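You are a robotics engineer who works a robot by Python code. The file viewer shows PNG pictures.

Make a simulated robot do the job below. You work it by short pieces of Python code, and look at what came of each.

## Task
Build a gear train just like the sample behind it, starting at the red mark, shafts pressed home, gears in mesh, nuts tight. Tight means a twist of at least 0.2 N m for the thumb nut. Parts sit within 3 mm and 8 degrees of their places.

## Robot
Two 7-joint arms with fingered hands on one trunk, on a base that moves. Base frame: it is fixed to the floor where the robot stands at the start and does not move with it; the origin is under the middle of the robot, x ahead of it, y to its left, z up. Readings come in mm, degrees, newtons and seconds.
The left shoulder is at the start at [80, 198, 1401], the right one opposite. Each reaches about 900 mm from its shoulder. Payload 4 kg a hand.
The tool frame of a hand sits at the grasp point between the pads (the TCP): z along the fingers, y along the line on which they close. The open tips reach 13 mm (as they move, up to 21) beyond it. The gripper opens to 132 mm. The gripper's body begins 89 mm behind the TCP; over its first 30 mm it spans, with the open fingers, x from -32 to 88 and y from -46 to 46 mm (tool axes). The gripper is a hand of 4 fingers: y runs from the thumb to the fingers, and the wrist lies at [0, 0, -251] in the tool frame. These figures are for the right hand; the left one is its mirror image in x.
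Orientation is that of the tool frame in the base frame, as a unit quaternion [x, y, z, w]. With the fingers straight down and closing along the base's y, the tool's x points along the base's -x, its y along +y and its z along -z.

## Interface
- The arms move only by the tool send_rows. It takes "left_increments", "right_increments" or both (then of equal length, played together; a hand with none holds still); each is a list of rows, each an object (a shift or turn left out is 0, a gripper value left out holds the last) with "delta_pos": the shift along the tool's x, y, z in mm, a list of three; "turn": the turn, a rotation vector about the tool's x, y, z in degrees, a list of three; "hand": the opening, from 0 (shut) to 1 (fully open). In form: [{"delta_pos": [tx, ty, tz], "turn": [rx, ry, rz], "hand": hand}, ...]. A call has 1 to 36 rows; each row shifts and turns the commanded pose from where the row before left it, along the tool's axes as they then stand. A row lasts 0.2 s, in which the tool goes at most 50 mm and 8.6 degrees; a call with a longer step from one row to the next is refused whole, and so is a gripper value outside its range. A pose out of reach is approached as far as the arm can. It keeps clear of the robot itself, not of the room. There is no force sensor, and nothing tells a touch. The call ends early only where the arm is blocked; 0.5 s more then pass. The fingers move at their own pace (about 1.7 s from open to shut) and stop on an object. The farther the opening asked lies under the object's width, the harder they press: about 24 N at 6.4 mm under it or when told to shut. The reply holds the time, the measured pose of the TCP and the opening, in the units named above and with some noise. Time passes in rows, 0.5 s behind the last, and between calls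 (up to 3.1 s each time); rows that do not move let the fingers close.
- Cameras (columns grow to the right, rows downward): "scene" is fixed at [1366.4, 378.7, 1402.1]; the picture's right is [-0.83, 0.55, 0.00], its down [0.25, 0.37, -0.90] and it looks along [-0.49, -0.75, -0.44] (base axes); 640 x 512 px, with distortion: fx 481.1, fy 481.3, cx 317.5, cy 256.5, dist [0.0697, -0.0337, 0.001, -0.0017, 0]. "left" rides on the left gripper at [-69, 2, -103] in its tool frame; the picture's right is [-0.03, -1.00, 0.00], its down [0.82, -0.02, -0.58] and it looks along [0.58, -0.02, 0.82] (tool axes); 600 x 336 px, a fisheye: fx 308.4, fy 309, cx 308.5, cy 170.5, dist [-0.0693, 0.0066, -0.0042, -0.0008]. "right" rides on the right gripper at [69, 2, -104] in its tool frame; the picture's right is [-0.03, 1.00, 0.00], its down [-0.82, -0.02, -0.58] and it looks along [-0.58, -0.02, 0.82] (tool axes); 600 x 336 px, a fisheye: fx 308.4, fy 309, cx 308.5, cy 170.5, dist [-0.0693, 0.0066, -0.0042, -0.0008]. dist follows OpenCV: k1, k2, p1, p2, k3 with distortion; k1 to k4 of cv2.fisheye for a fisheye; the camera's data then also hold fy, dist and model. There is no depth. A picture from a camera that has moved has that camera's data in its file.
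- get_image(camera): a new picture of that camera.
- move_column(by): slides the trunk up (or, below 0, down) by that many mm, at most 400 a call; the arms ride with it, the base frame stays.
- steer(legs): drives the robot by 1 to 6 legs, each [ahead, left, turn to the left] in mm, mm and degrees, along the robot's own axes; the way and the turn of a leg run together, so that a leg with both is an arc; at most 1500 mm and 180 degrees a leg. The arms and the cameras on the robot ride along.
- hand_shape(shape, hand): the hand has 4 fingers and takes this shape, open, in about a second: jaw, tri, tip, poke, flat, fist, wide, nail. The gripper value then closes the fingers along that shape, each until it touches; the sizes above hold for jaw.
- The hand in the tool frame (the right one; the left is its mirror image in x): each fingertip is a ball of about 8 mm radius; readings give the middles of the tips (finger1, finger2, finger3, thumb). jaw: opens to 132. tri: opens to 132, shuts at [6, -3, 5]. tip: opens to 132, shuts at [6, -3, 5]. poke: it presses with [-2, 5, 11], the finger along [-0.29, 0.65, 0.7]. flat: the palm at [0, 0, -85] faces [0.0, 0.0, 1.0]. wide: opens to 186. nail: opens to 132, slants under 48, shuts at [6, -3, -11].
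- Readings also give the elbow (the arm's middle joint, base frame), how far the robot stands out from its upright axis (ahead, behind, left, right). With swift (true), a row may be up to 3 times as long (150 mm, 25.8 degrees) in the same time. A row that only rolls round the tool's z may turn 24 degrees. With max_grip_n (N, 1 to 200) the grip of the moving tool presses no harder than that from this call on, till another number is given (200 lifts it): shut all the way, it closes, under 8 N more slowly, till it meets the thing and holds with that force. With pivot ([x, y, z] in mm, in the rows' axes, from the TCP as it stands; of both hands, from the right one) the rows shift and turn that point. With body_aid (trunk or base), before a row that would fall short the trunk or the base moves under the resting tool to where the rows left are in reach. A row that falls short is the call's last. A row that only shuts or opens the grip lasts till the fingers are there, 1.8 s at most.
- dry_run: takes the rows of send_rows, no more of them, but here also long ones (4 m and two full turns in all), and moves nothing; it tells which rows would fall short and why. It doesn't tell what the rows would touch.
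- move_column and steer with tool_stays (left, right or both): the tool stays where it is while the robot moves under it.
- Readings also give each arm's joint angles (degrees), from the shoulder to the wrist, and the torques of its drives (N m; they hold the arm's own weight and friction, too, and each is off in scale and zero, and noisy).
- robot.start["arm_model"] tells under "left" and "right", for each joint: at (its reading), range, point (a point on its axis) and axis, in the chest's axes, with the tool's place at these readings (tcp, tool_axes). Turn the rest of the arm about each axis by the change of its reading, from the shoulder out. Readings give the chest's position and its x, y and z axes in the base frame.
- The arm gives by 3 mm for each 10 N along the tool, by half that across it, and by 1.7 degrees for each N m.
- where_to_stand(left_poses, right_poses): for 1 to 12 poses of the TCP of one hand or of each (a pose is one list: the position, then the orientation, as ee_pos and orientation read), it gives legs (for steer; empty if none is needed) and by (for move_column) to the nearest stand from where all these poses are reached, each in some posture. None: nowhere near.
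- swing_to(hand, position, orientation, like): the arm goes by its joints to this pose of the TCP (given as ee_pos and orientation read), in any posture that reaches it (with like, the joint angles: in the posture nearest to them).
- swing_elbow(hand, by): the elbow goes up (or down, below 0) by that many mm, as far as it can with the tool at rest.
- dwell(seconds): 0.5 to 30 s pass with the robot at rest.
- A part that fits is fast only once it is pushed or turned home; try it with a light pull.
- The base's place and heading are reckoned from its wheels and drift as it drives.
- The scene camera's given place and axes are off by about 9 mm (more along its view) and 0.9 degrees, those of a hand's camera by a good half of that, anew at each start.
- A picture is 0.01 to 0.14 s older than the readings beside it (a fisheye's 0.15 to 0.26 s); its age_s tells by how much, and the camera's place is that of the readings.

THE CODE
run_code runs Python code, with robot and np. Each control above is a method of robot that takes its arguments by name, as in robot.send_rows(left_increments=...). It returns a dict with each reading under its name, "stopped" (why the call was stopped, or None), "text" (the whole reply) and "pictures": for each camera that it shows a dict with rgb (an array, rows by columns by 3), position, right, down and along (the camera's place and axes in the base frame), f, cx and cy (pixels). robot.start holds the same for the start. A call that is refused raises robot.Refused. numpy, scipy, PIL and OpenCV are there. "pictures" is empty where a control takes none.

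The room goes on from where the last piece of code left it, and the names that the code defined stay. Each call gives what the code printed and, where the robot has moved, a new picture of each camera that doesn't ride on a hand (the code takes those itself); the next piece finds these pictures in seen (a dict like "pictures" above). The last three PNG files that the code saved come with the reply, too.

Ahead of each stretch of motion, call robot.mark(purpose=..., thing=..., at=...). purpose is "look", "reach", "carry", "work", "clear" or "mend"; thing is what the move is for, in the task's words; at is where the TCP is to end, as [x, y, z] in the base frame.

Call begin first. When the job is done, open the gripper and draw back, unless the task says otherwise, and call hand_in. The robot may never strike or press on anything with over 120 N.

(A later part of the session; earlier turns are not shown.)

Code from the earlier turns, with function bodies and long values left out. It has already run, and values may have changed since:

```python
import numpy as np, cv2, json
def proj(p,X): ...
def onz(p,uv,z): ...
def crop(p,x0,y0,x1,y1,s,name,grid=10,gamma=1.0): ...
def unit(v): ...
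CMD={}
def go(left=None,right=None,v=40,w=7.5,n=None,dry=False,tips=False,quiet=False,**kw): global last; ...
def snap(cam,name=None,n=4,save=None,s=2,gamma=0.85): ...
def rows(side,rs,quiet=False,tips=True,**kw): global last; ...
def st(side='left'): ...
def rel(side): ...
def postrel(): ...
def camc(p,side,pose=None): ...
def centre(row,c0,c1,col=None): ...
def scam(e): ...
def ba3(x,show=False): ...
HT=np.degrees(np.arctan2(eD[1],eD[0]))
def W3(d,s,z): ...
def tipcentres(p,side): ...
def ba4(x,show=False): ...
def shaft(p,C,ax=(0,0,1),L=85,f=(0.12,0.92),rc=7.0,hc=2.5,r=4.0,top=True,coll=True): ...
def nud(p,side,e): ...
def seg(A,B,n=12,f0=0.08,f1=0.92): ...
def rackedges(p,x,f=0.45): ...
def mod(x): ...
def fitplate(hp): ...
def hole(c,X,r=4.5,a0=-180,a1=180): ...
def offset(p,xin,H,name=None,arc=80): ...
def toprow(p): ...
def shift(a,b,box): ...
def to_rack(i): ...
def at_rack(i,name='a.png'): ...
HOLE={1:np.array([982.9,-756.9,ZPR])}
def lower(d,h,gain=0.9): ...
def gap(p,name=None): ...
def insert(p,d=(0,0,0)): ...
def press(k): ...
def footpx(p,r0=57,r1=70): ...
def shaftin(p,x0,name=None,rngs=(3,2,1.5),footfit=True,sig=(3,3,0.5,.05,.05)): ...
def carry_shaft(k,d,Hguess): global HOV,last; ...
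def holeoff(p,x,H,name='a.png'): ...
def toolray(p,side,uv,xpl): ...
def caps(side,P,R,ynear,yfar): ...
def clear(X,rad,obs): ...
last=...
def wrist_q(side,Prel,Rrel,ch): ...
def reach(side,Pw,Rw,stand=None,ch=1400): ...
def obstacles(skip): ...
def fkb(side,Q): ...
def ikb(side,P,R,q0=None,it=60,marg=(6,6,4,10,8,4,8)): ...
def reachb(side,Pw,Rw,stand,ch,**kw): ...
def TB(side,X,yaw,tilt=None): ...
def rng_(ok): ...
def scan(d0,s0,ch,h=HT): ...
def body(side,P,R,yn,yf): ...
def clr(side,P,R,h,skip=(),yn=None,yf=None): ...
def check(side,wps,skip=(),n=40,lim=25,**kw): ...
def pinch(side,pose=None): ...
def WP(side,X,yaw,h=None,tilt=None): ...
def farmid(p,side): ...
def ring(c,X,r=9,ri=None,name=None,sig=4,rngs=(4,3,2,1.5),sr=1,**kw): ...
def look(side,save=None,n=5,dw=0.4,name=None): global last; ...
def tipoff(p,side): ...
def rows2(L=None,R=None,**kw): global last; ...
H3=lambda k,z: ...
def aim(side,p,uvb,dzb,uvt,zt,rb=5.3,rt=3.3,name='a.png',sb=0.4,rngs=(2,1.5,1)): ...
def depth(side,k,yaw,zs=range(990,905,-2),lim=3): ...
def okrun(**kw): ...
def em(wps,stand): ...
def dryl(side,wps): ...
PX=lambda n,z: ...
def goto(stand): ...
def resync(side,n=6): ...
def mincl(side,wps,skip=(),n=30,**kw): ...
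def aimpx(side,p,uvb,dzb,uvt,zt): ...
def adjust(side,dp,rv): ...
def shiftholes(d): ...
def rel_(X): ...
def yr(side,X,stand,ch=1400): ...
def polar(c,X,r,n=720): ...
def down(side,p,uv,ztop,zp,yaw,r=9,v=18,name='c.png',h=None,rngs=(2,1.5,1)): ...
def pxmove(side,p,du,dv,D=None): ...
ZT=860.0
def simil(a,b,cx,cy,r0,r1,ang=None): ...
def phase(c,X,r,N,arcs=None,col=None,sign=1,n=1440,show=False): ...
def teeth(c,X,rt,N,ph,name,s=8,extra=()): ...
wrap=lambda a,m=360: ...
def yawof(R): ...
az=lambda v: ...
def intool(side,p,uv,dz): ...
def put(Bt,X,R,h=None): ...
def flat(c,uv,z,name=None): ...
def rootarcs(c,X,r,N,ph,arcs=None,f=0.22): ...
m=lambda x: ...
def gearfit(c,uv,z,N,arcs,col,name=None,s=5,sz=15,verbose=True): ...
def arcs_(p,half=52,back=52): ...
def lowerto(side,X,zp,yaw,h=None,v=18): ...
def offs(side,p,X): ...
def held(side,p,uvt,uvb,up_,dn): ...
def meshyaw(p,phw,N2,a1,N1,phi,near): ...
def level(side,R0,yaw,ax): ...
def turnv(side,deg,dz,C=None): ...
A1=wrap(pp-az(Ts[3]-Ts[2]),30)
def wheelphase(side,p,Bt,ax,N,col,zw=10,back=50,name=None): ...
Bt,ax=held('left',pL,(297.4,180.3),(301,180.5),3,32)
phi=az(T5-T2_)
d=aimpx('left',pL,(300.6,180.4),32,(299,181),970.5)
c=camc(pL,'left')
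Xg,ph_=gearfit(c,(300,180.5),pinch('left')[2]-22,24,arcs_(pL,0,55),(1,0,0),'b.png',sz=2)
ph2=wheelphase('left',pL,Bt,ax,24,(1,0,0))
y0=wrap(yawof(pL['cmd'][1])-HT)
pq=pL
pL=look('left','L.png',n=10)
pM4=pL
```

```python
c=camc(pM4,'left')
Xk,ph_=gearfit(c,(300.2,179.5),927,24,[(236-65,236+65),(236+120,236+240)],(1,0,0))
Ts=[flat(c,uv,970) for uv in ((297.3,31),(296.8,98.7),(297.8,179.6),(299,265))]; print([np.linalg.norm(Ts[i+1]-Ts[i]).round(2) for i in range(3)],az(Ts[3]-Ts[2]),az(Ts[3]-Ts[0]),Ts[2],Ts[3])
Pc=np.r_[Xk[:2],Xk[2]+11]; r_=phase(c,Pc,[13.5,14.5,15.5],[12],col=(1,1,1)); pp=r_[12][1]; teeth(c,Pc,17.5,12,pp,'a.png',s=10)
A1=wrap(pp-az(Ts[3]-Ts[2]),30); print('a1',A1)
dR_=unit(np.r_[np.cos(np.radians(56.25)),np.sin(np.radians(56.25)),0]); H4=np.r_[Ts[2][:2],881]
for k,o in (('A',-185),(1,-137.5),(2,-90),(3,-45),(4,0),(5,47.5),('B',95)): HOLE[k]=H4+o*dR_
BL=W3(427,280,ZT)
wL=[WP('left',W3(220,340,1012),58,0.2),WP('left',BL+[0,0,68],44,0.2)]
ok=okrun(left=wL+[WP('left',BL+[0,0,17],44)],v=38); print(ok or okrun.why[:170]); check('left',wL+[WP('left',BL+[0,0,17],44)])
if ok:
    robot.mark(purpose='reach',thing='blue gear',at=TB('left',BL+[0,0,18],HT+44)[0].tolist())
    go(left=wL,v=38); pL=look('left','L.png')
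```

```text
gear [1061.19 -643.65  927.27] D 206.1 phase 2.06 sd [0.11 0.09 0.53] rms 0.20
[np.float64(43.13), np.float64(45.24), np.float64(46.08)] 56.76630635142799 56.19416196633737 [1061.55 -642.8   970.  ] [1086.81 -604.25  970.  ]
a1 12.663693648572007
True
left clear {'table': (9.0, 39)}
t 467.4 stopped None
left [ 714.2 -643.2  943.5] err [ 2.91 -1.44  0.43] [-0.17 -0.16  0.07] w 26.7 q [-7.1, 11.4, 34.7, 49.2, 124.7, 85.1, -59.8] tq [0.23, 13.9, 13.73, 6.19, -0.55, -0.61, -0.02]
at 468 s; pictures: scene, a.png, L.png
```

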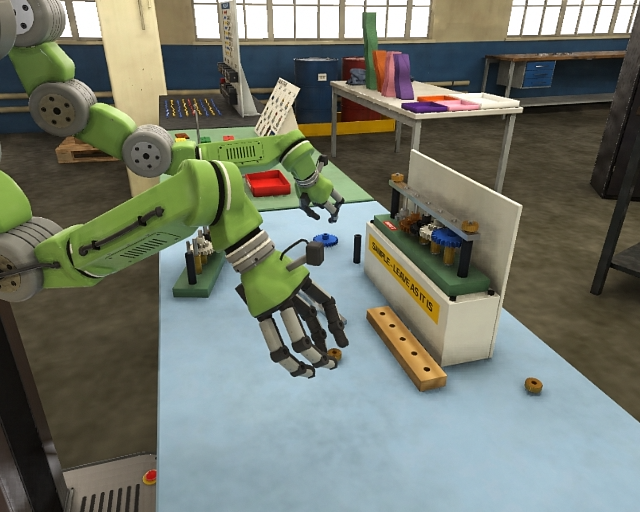

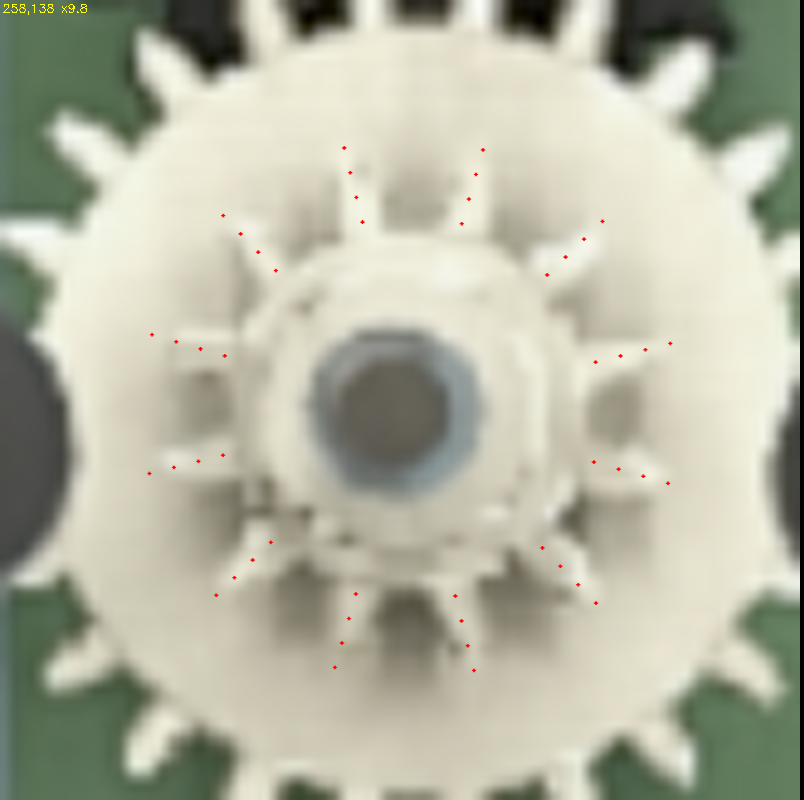

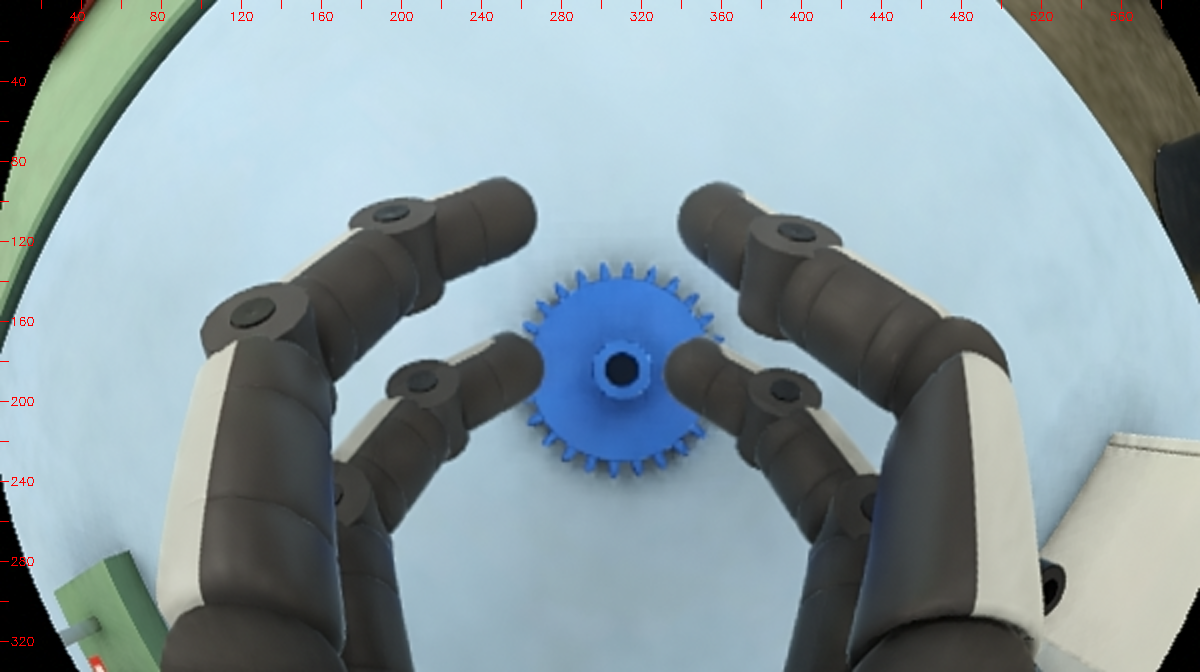

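```python
c=camc(pL,'left'); X,ph_=gearfit(c,(310.3,184.5),869,26,arcs_(pL,55,55),(-1,0,0))
st('left'); lowerto('left',X,879,44,0.19)
pL=look('left'); c=camc(pL,'left'); X,ph_=gearfit(c,proj(c,X),X[2],26,arcs_(pL),(-1,0,0),'a.png'); off=offs('left',pL,X); st('left'); print(farmid(pL,'left')[0])
```

```text
gear [ 717.48 -633.04  869.03] D 193.9 phase -2.54 sd [0.1  0.14 0.49] rms 0.29
t 467.9 cam-tool [ 712.91 -644.49  942.71] rd-cmd [ 2.61 -1.04  0.03] tq [0.2, 13.38, 14.1, 7.08] w 26.7 tipz [5.2, 4.9, 5.0, 5.4] ch 1405.2
t 469.1 stopped None
left [ 708.  -637.   895.7] err [-0.01  0.76  1.63] [-0.16  0.06 -0.09] w 26.2 q [-7.6, 16.9, 26.4, 43.5, 126.0, 76.2, -51.4] tq [0.48, 12.93, 11.98, 5.06, -0.13, -0.27, -0.03]
gear [ 719.15 -634.45  867.03] D 146.9 phase -2.69 sd [0.08 0.11 0.28] rms 0.26
off [ 1.68 -1.4 ] fwd -0.82 lat 2.03 depth 12.0
t 469.6 cam-tool [ 708.53 -638.38  894.82] rd-cmd [-0.01  0.56  1.53] tq [0.31, 12.81, 11.98, 5.28] w 26.2 tipz [4.7, 4.9, 5.0, 5.4] ch 1405.2
[301.26 185.63]
at 470 s; pictures: scene, a.png
```

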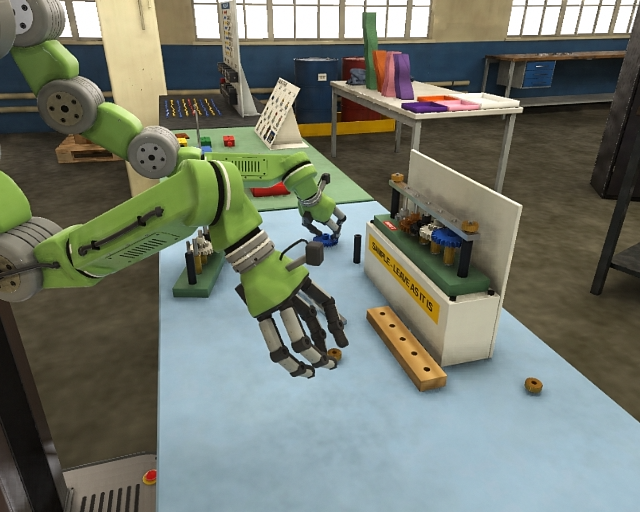

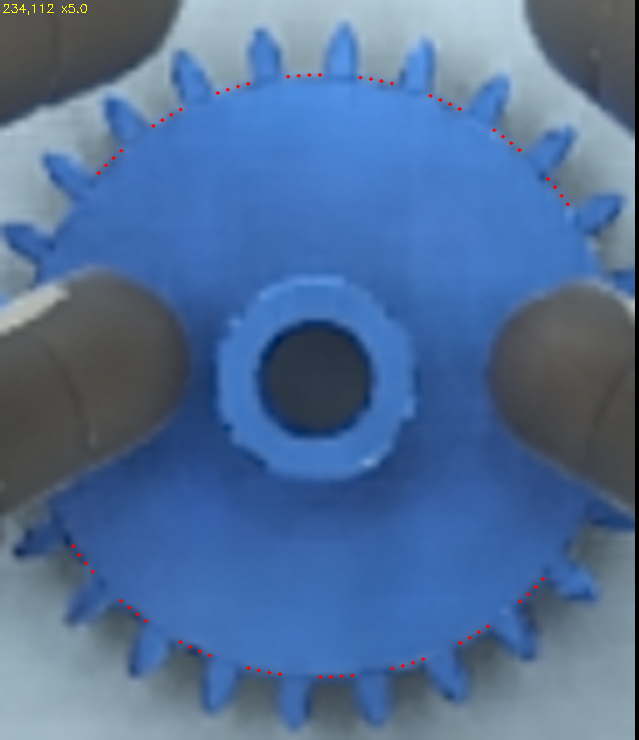

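```python
rows('left',[([0,0,2.2],None),(np.r_[off*0.95,0],None),([0,0,-0.9],None)],tips=False)
pL=look('left'); c=camc(pL,'left'); X,ph_=gearfit(c,proj(c,X),X[2],26,arcs_(pL),(-1,0,0),'a.png'); off=offs('left',pL,X); st('left'); print(farmid(pL,'left')[0])
```

```text
t 470.7 stopped None
left [ 711.5 -640.3  895.3] err [ 1.9  -1.21 -0.07] [-0.09 -0.03  0.03] w 26.2 q [-7.4, 15.9, 27.0, 44.3, 126.1, 76.5, -52.0] tq [0.15, 14.07, 13.58, 6.45, -0.71, -0.46, -0.08]
gear [ 718.64 -633.67  867.67] D 147.6 phase -2.85 sd [0.07 0.12 0.29] rms 0.28
off [-0.43  0.7 ] fwd 0.05 lat -0.82 depth 12.6
t 471.2 cam-tool [ 710.57 -639.7   896.2 ] rd-cmd [ 2.   -1.11  0.23] tq [0.3, 14.38, 13.49, 6.26] w 26.2 tipz [4.7, 4.9, 5.0, 5.4] ch 1405.2
[301.4  185.52]
at 471 s; pictures: scene, a.png
```

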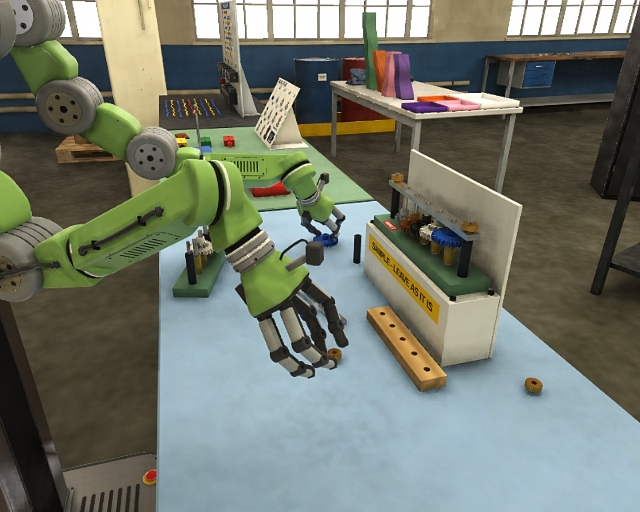

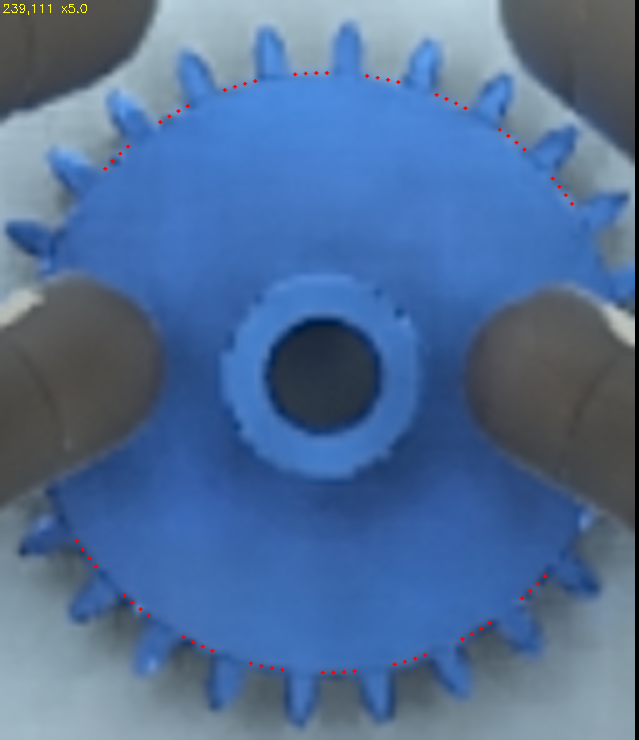

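```python
pa=pL
rows('left',[(np.r_[off*0.5,-0.6],None),(None,0.0),(None,None),(None,None)],max_grip_n=12)
p0=look('left',dw=0)
robot.mark(purpose='carry',thing='blue gear',at=TB('left',H3(5,950),HT+55)[0].tolist())
rows('left',[([0,0,z],None) for z in (3,6,7,4)],quiet=True)
p1=look('left',dw=0); p2=look('left',dw=0.8); crop(p2,225,110,380,260,6,'b.png',gamma=0.8); print(last['left_fingertips'])
for p in (p0,p1,p2):
    c=camc(p,'left'); Xg,ph_=gearfit(c,(302,185),pinch('left',p['cmd'])[2]-12.5,26,arcs_(p,0,55),(-1,0,0),sz=2)
print(simil(p0,p1,301,185,12,50),simil(p1,p2,301,185,12,66))
```

```text
t 473.0 stopped None
left [ 711.6 -639.9  894.9] err [ 2.21 -1.16  0.13] [-0.03 -0.17 -0.24] w 4.3 q [-7.4, 16.0, 26.9, 44.1, 126.1, 76.5, -51.9] tq [0.11, 12.94, 12.81, 5.91, -0.32, -0.36, -0.01]
  tips tri [[-17.8, 5.2, 3.8], [17.7, 13.5, 4.9], [18.6, -14.6, 5.8], [-17.8, -5.1, 4.1]]
[[-17.8, 5.2, 3.8], [17.7, 13.5, 4.9], [18.6, -14.6, 5.8], [-17.8, -5.1, 4.1]]
gear [ 718.82 -633.58  867.22] D 147.4 phase -0.75 sd [0.26 0.21 1.25] rms 0.29
gear [ 719.03 -633.13  888.27] D 146.4 phase 4.2 sd [0.26 0.2  1.2 ] rms 0.29
gear [ 719.11 -633.07  887.99] D 146.7 phase 4.14 sd [0.26 0.2  1.19] rms 0.25
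scale 0.9987 turn -0.4 shift 0.37 0.18 rms 0.22 scale 0.9990 turn -0.0 shift 0.02 -0.04 rms 0.15
at 475 s; pictures: scene, b.png
```

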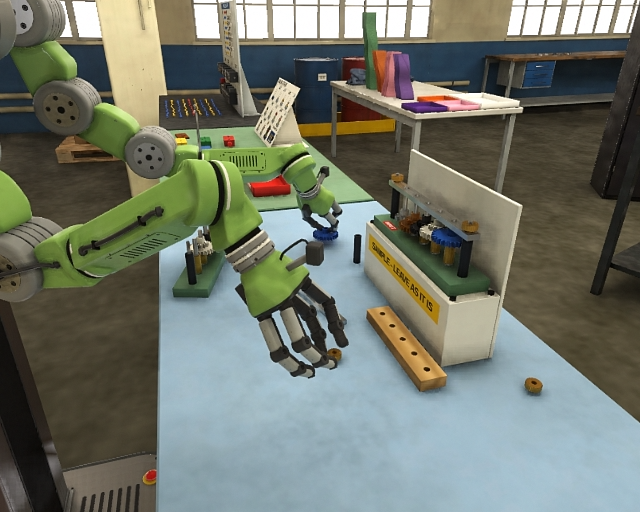

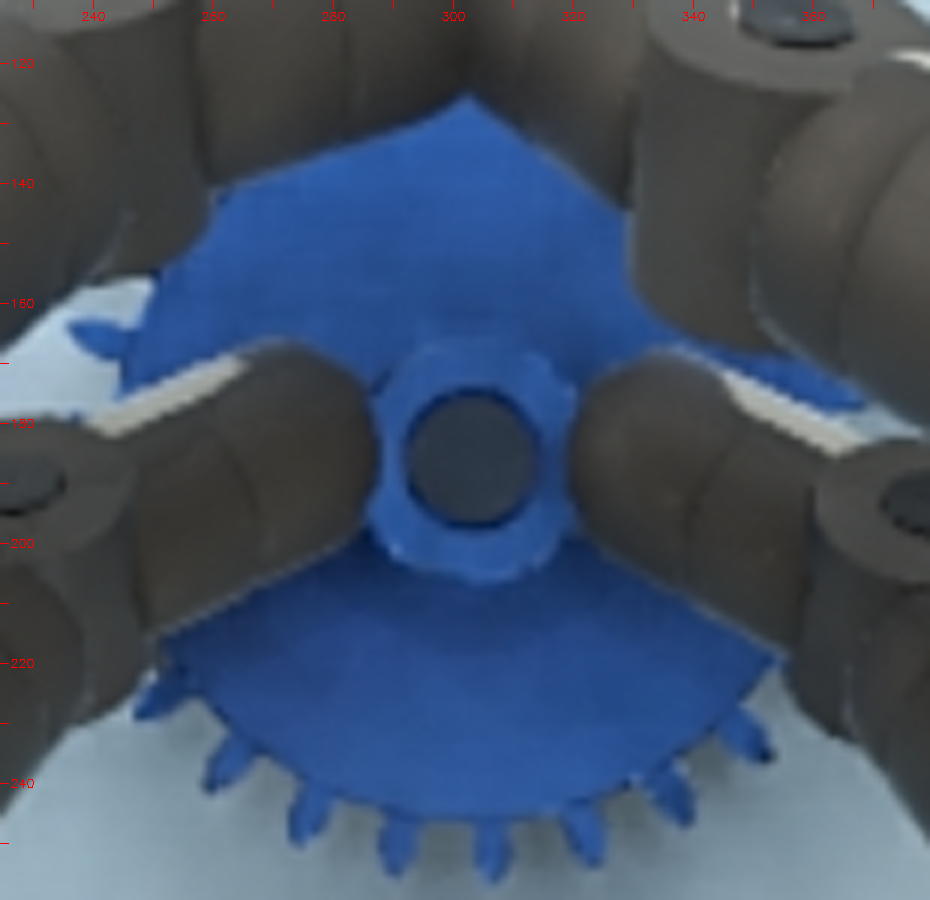

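```python
Bt,ax=held('left',p2,(303.3,185.7),(303.1,185.5),2,22)
ph_=wheelphase('left',p2,Bt,ax,26,(-1,0,1),name='c.png'); print(ph_)
Y=meshyaw(p2,ph_,26,A1,12,56.25,55); Rn=level('left',p2['cmd'][1],Y,ax); print(Y,wrap(yawof(Rn)-HT))
wL=[WP('left',W3(370,295,950),46),WP('left',W3(200,380,1015),min(Y,52)),put(Bt,H3(5,990),Rn)]
check('left',wL,yn=6,yf=15); check('left',wL+[put(Bt,H3(5,927),Rn)],skip=(5,),yn=6,yf=15,n=80); ok=okrun(left=wL+[put(Bt,H3(5,927),Rn)],v=28,w=6); print(ok or okrun.why)
```

```text
lean 0.4
4.3
55.48983370065908 55.1298316468546
left clear {}
left clear {4: (6.0, 79), 'B': (17.3, 79), 'pB': (21.7, 79)}
True
at 475 s; pictures: scene, c.png
```

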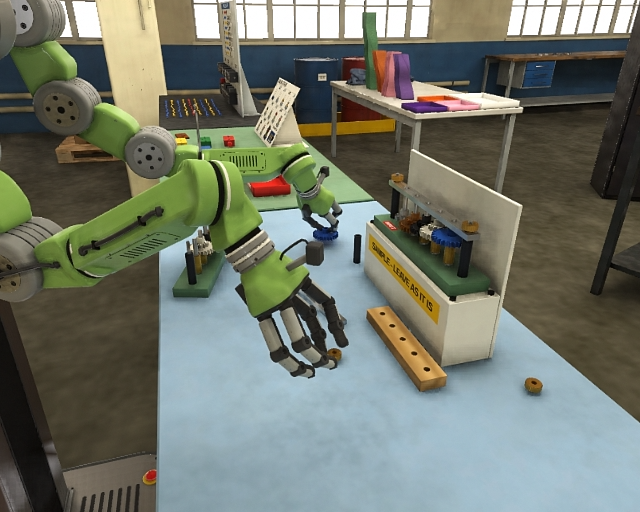

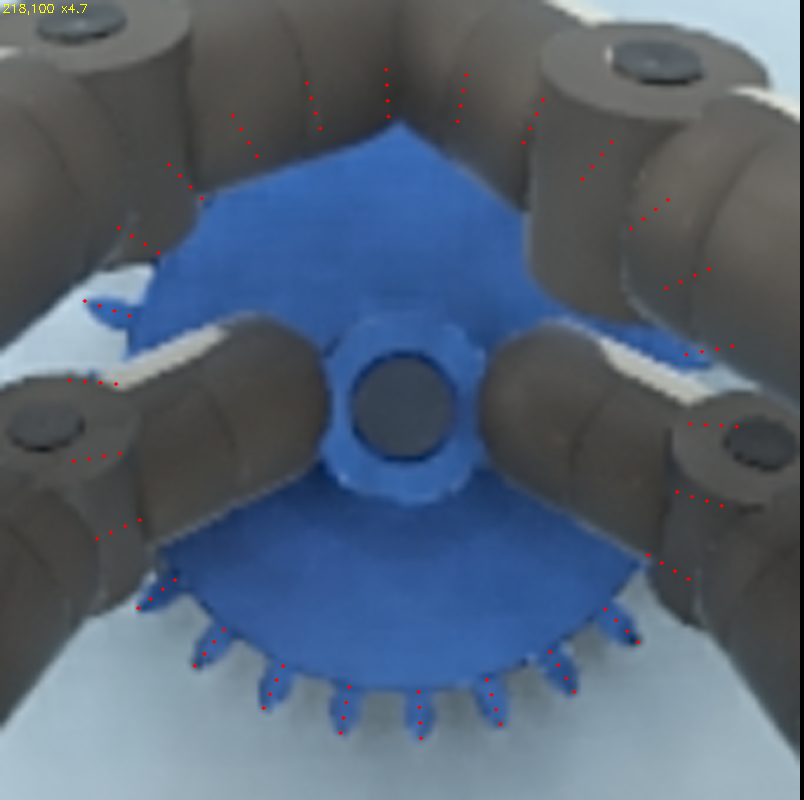

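```python
go(left=wL,v=28,w=6); pL=look('left','L.png',dw=0); crop(pL,260,145,345,228,10,'a.png',gamma=0.7); print(simil(p2,pL,301,185,12,40),last['left_fingertips'])
```

```text
t 478.4 stopped None
left [1082.6 -611.7 1026.1] err [ 2.7  -1.02 -0.91] [-0.04  0.37 -0.27] w 4.2 q [-53.2, -53.0, 76.2, 84.9, 74.2, 154.1, -62.0] tq [0.6, 3.63, 11.71, 5.69, -0.78, -0.55, -0.07]
scale 0.9970 turn -0.5 shift 0.40 0.41 rms 0.51 [[-17.8, 5.2, 3.8], [17.7, 13.5, 4.9], [18.6, -14.6, 5.8], [-17.8, -5.1, 4.1]]
at 478 s; pictures: scene, L.png, a.png
```

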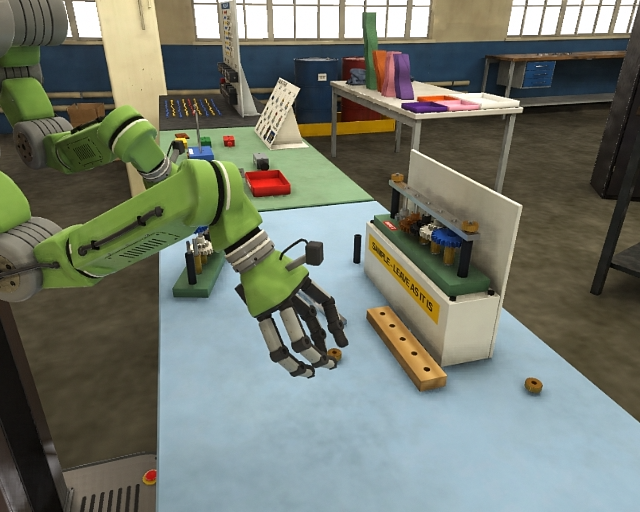

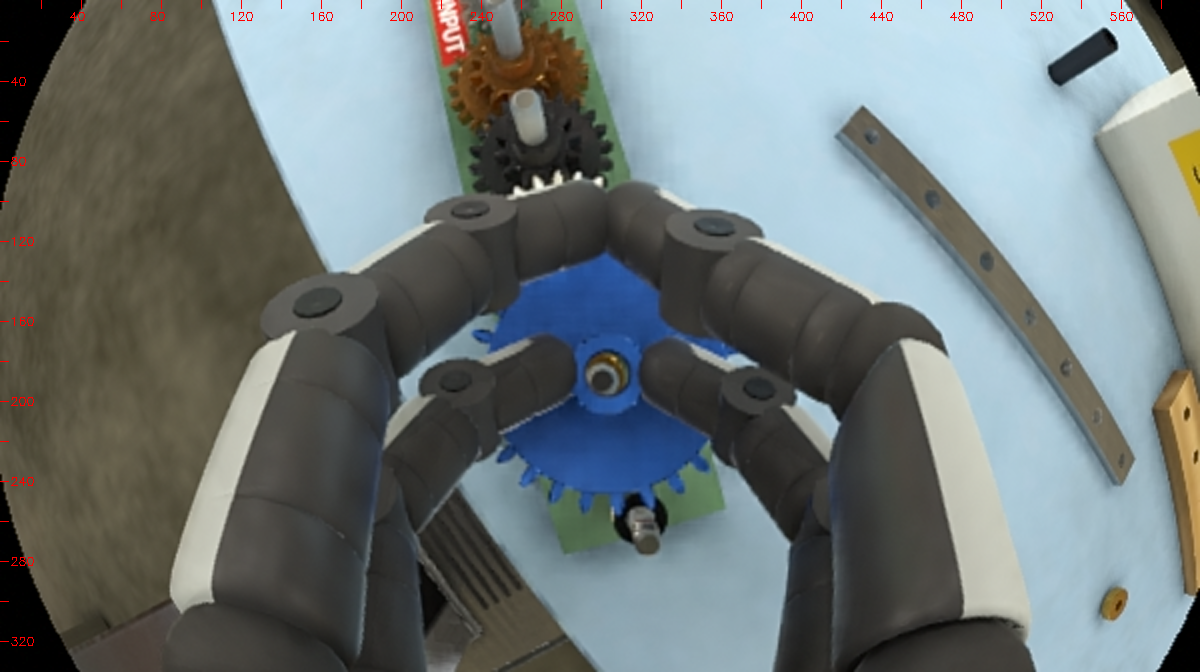

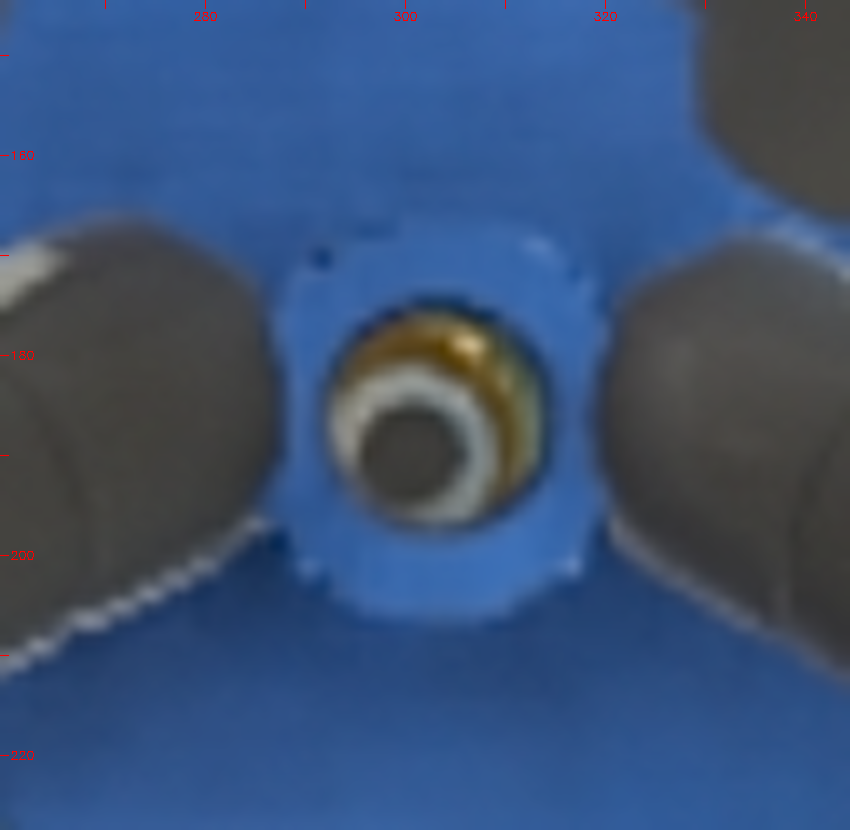

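```python
c=camc(pL,'left'); Bt,ax=held('left',pL,(303.6,186),(303.1,186.3),2,22)
T5=onz(c,(300.6,190),970); T3=onz(c,(262.3,50),970); phi=az(T5-T3); print(T5,HOLE[5],phi)
ph_=wheelphase('left',pL,Bt,ax,26,(-1,0,1)); y0=wrap(yawof(pL['cmd'][1])-HT)
Y=meshyaw(pL,ph_,26,A1,12,phi,y0); print(ph_,Y-y0); Rn=level('left',pL['cmd'][1],Y,ax)
go(left=[put(Bt,np.r_[T5[:2],975.5],Rn)],v=9,n=4)
pL=look('left',dw=0); crop(pL,260,145,345,228,10,'a.png',gamma=0.7)
```

```text
lean 0.7
[1090.84 -602.62  970.  ] [1087.94 -603.31  881.  ] 56.248715865377335
3.22 -1.2776042801174583
t 479.6 stopped None
left [1084.7 -610.3 1012.9] err [ 1.92 -0.35  0.26] [-0.1   0.15  0.4 ] w 4.2 q [-54.2, -51.4, 72.0, 86.1, 75.9, 151.8, -59.1] tq [0.93, 3.17, 11.23, 5.52, -0.75, -0.63, -0.07]
at 480 s; pictures: scene, a.png
```

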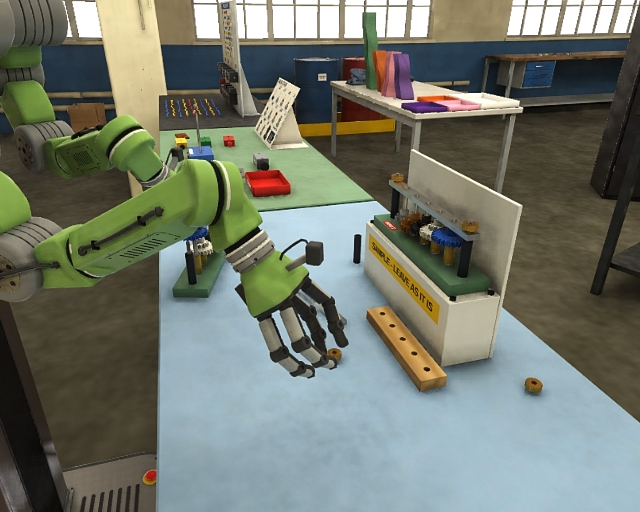

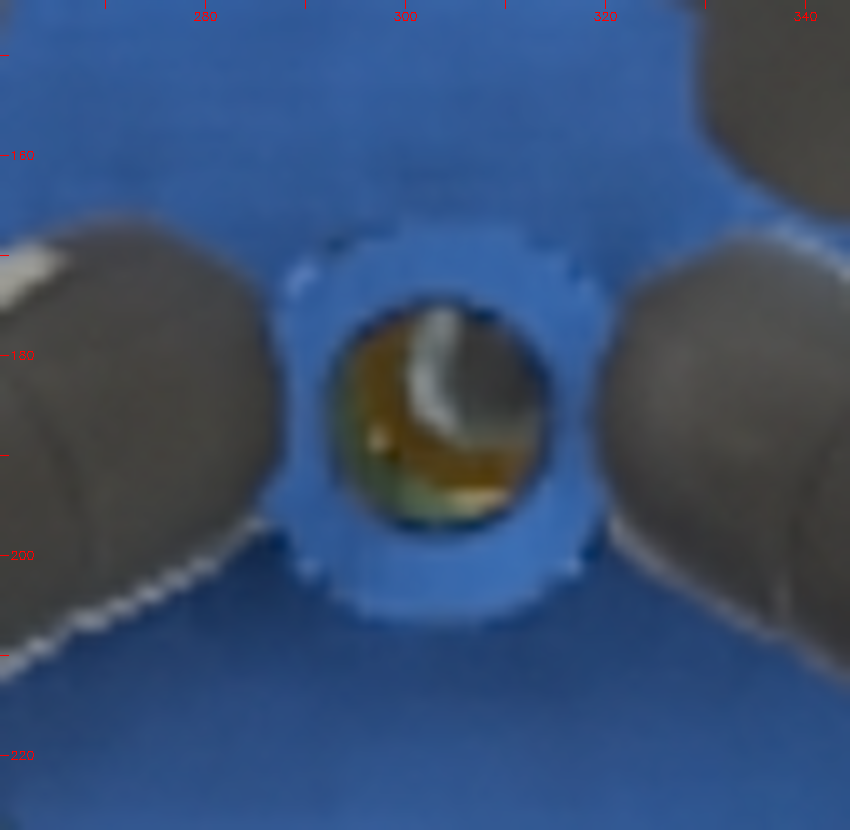

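```python
pL=look('left'); crop(pL,260,145,345,228,10,'a.png',gamma=0.7); st('left')
```

```text
t 480.1 cam-tool [1085.19 -610.79 1013.71] rd-cmd [ 1.82 -0.35  0.26] tq [0.04, 2.75, 11.01, 5.74] w 4.2 tipz [3.8, 4.9, 5.8, 4.1] ch 1404.1
at 480 s; pictures: scene, a.png
```

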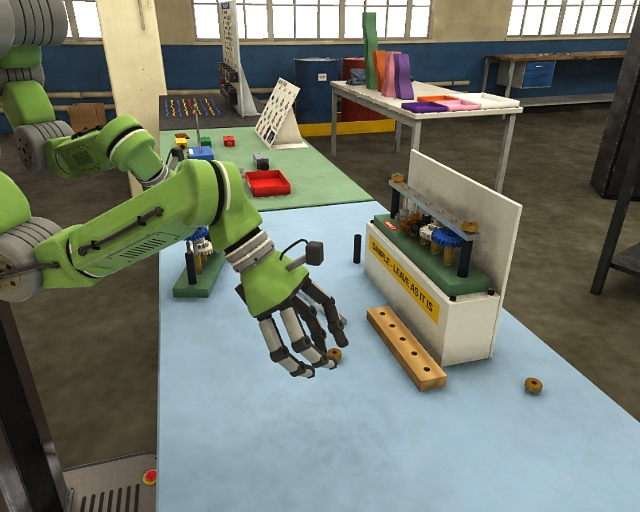

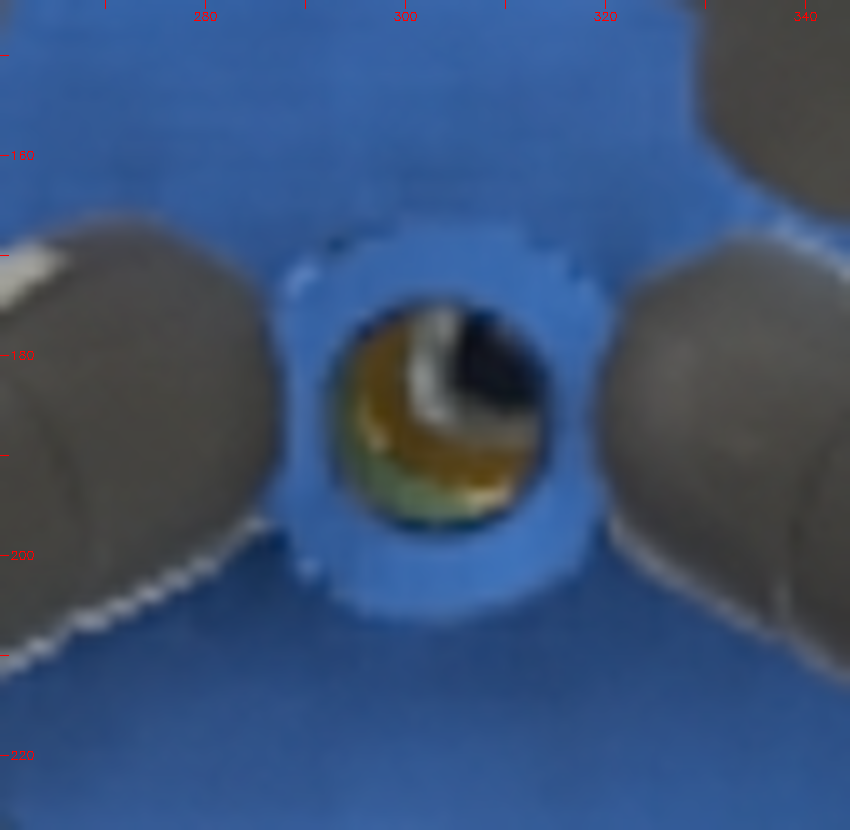

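```python
d=aimpx('left',pL,(303.1,186.3),22,(310.2,179.7),970.5)
rows('left',[([*(d*0.55),-0.5],None),([*(d*0.35),-0.5],None)],tips=False)
pL=look('left'); crop(pL,260,145,345,228,10,'a.png',gamma=0.7)
```

```text
shift [-5.09  0.72]
t 480.7 stopped None
left [1080.5 -609.5 1012.4] err [ 2.3  -0.2   0.76] [-0.1   0.15  0.4 ] w 4.2 q [-53.4, -50.3, 71.2, 86.0, 76.7, 150.9, -59.0] tq [0.8, 2.26, 10.88, 6.01, -0.73, -0.71, -0.03]
at 481 s; pictures: scene, a.png
```

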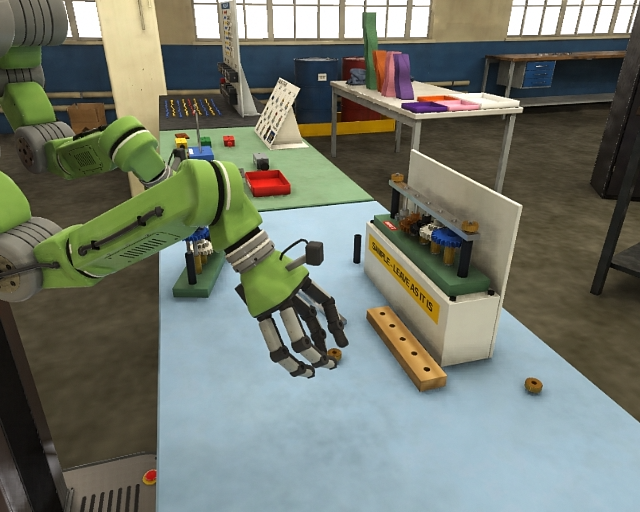

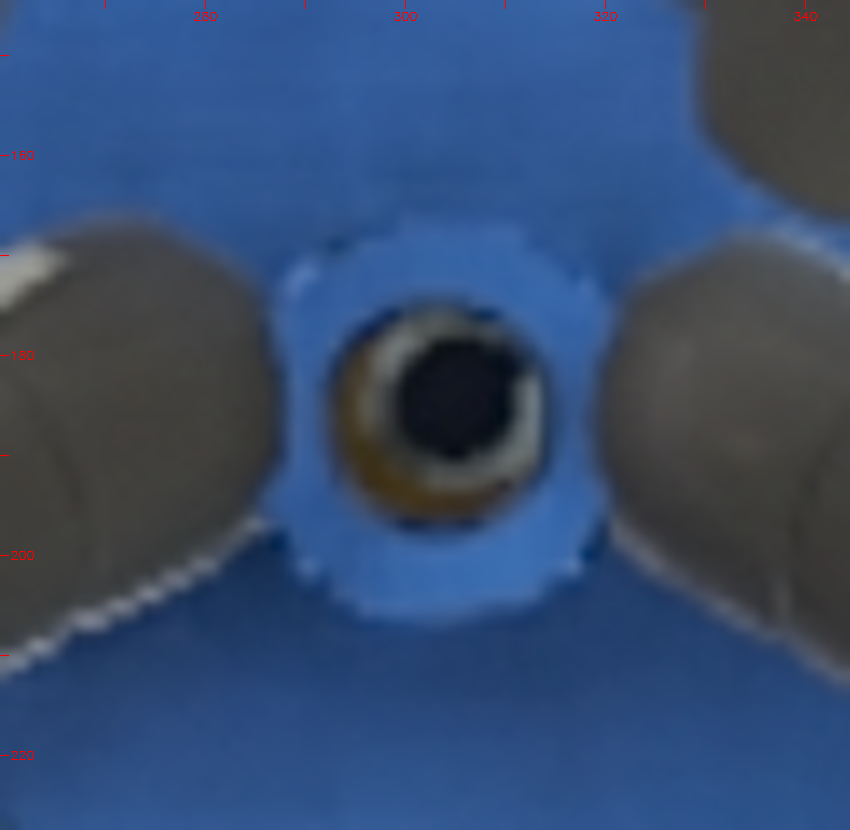

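```python
d=aimpx('left',pL,(303.1,186.3),22,(305,184.3),970.5)
rows('left',[([*(d*0.95),0],None)]+[([0,0,-z],None) for z in (2,4,6,8,7,4,2)],tips=True)
pL=look('left','L.png'); st('left')
c=camc(pL,'left'); Xg,ph_=gearfit(c,(303,186),pinch('left')[2]-12,26,arcs_(pL,0,55),(-1,0,1),'b.png',sz=2)
ph2=wheelphase('left',pL,Bt,ax,26,(-1,0,1)); y0=wrap(yawof(pL['cmd'][1])-HT); print('turn needed',meshyaw(pL,ph_,26,A1,12,phi,y0)-y0,meshyaw(pL,ph2,26,A1,12,phi,y0)-y0)
```

```text
shift [-1.47  0.12]
t 483.1 stopped None
left [1077.9 -608.6  978.5] err [ 1.1   0.58 -0.14] [-0.2   0.08  0.06] w 4.2 q [-53.1, -45.7, 62.1, 87.3, 82.6, 144.6, -52.4] tq [0.27, 3.45, 10.69, 6.37, -0.73, -0.62, 0.04]
  tips tri [[-17.8, 5.2, 3.8], [17.7, 13.5, 4.9], [17.7, -13.8, 5.2], [-17.8, -5.1, 4.1]]
t 483.6 cam-tool [1078.5  -608.32  978.9 ] rd-cmd [ 1.2   0.58 -0.04] tq [0.55, 3.09, 11.1, 6.15] w 4.2 tipz [3.8, 4.9, 5.2, 4.1] ch 1404.1
gear [1085.03 -601.98  951.65] D 146.8 phase 2.58 sd [0.23 0.23 1.21] rms 0.30
turn needed -0.6376042801174151 -0.307604280117431
at 484 s; pictures: scene, L.png, b.png
```

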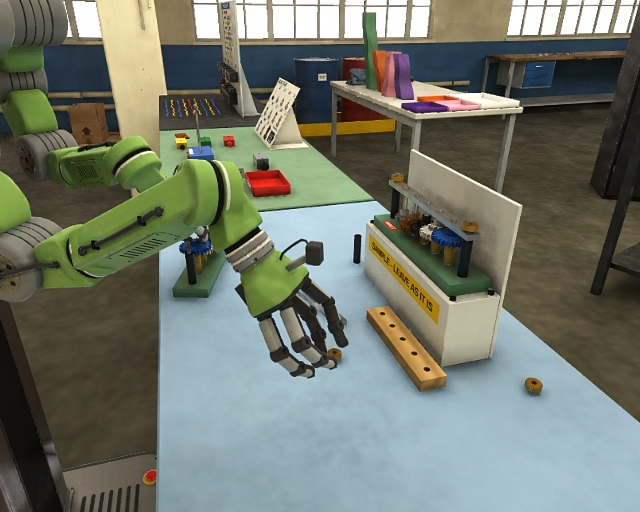

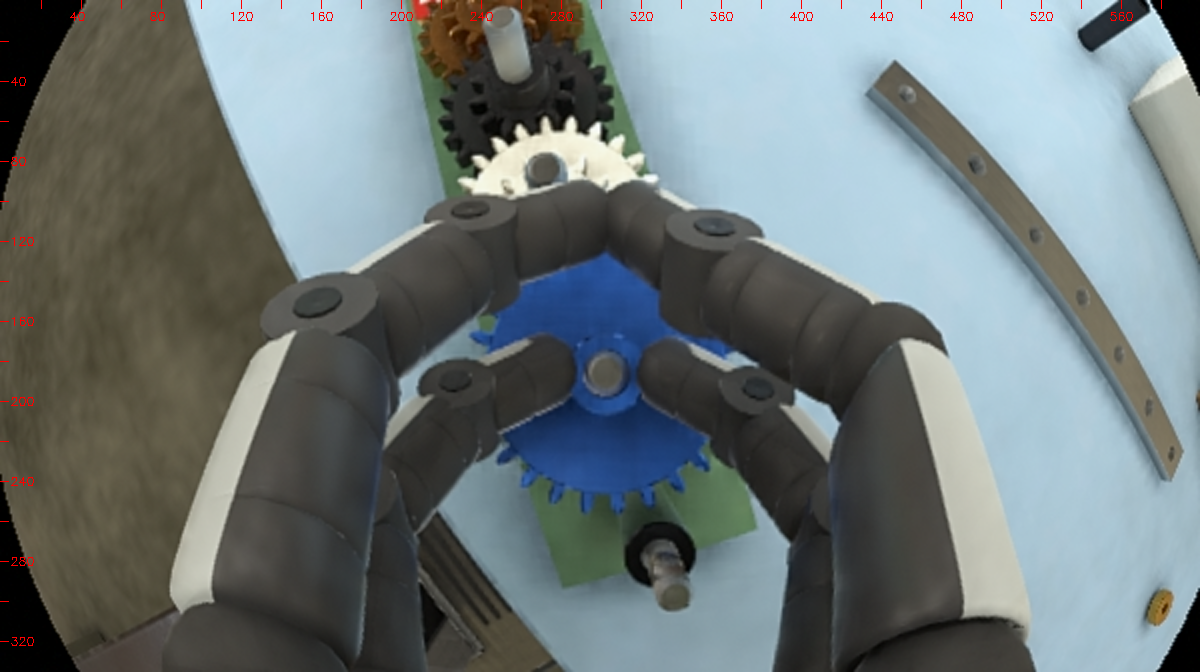

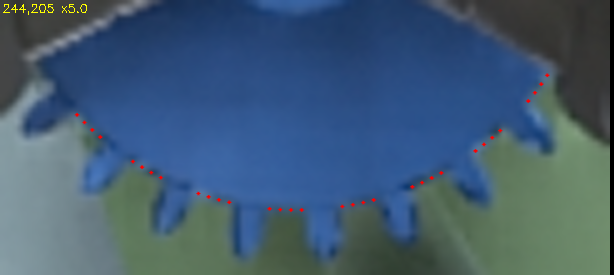

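```python
pq=pL
w=turnv('left',-0.45,-2); go(left=[w,(w[0]+[0,0,-10],w[1])],v=4,tips=True)
pL=look('left'); crop(pL,215,25,385,275,4,'a.png',gamma=0.8); print(simil(pq,pL,303,186,22,66)); st('left')
```

```text
t 485.1 stopped None
left [1079.6 -608.8  966.8] err [2.85 0.32 0.16] [-0.2   0.08  0.51] w 4.1 q [-53.2, -44.2, 59.4, 87.4, 84.5, 142.6, -49.9] tq [0.17, 3.66, 10.57, 6.14, -0.7, -0.65, 0.03]
  tips tri [[-17.8, 5.2, 3.8], [17.7, 13.5, 4.9], [17.7, -13.8, 5.2], [-17.8, -5.1, 4.1]]
scale 1.0022 turn 0.1 shift 0.01 0.02 rms 0.29
t 485.6 cam-tool [1079.84 -608.77  966.21] rd-cmd [2.85 0.42 0.16] tq [0.18, 3.51, 10.86, 6.11] w 4.1 tipz [3.8, 4.9, 5.2, 4.1] ch 1404.1
at 486 s; pictures: scene, a.png
```

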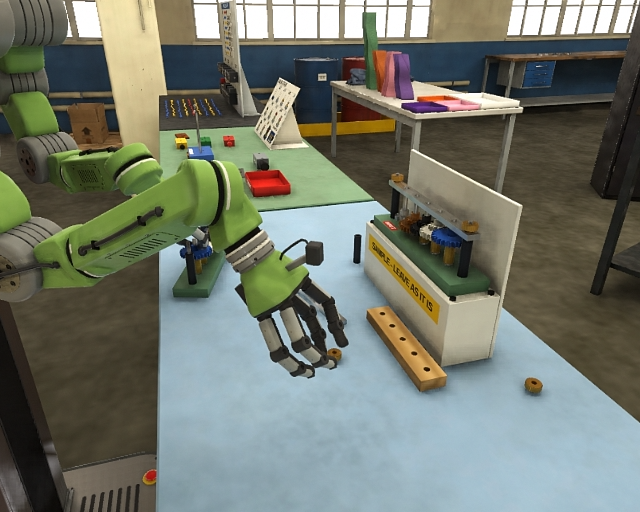

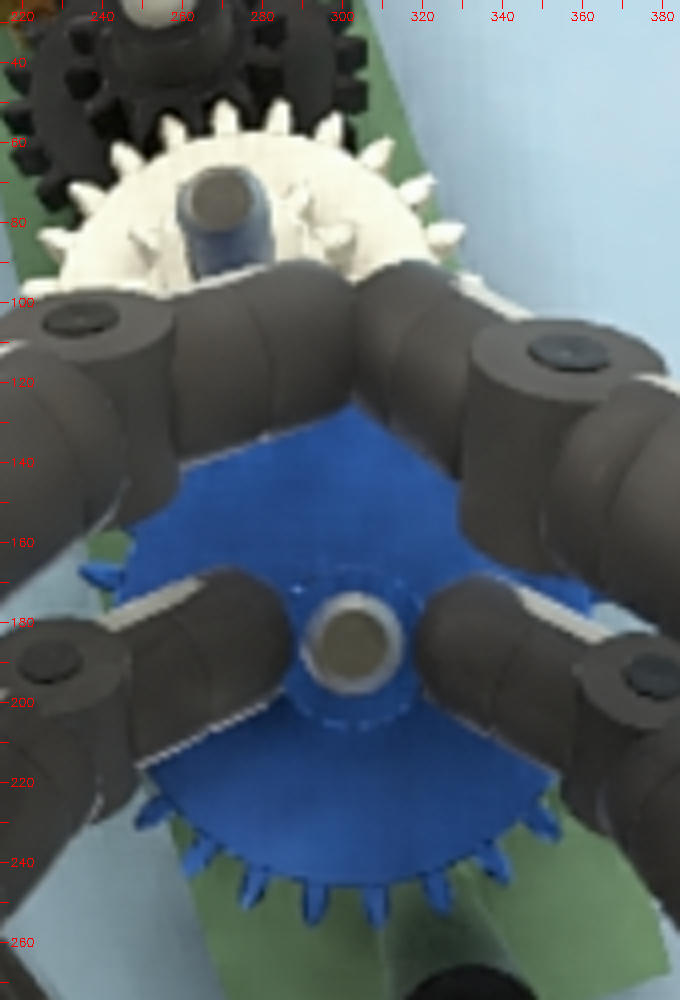

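```python
robot.mark(purpose='clear',thing='blue gear',at=(CMD['left'][0]+[0,0,50]).tolist())
rows('left',[(None,0.22),([0,0,10],None),([0,0,20],None),([0,0,20],None)],quiet=True)
pL=look('left','L.png',n=10); crop(pL,225,60,375,250,5,'a.png',gamma=0.7); pM5=pL
c=camc(pL,'left'); Xk,ph_=gearfit(c,(303.5,186),938,26,[(218-60,218+5),(218+130,218+165),(218+195,218+230)],(-1,0,1))
pS=snap('scene',n=16); crop(pS,165,205,250,300,10,'S.png',gamma=0.8)
```

```text
gear [1085.55 -604.13  941.07] D 195.4 phase 2.38 sd [0.16 0.26 1.1 ] rms 0.39
at 488 s; pictures: scene, L.png, a.png, S.png
```

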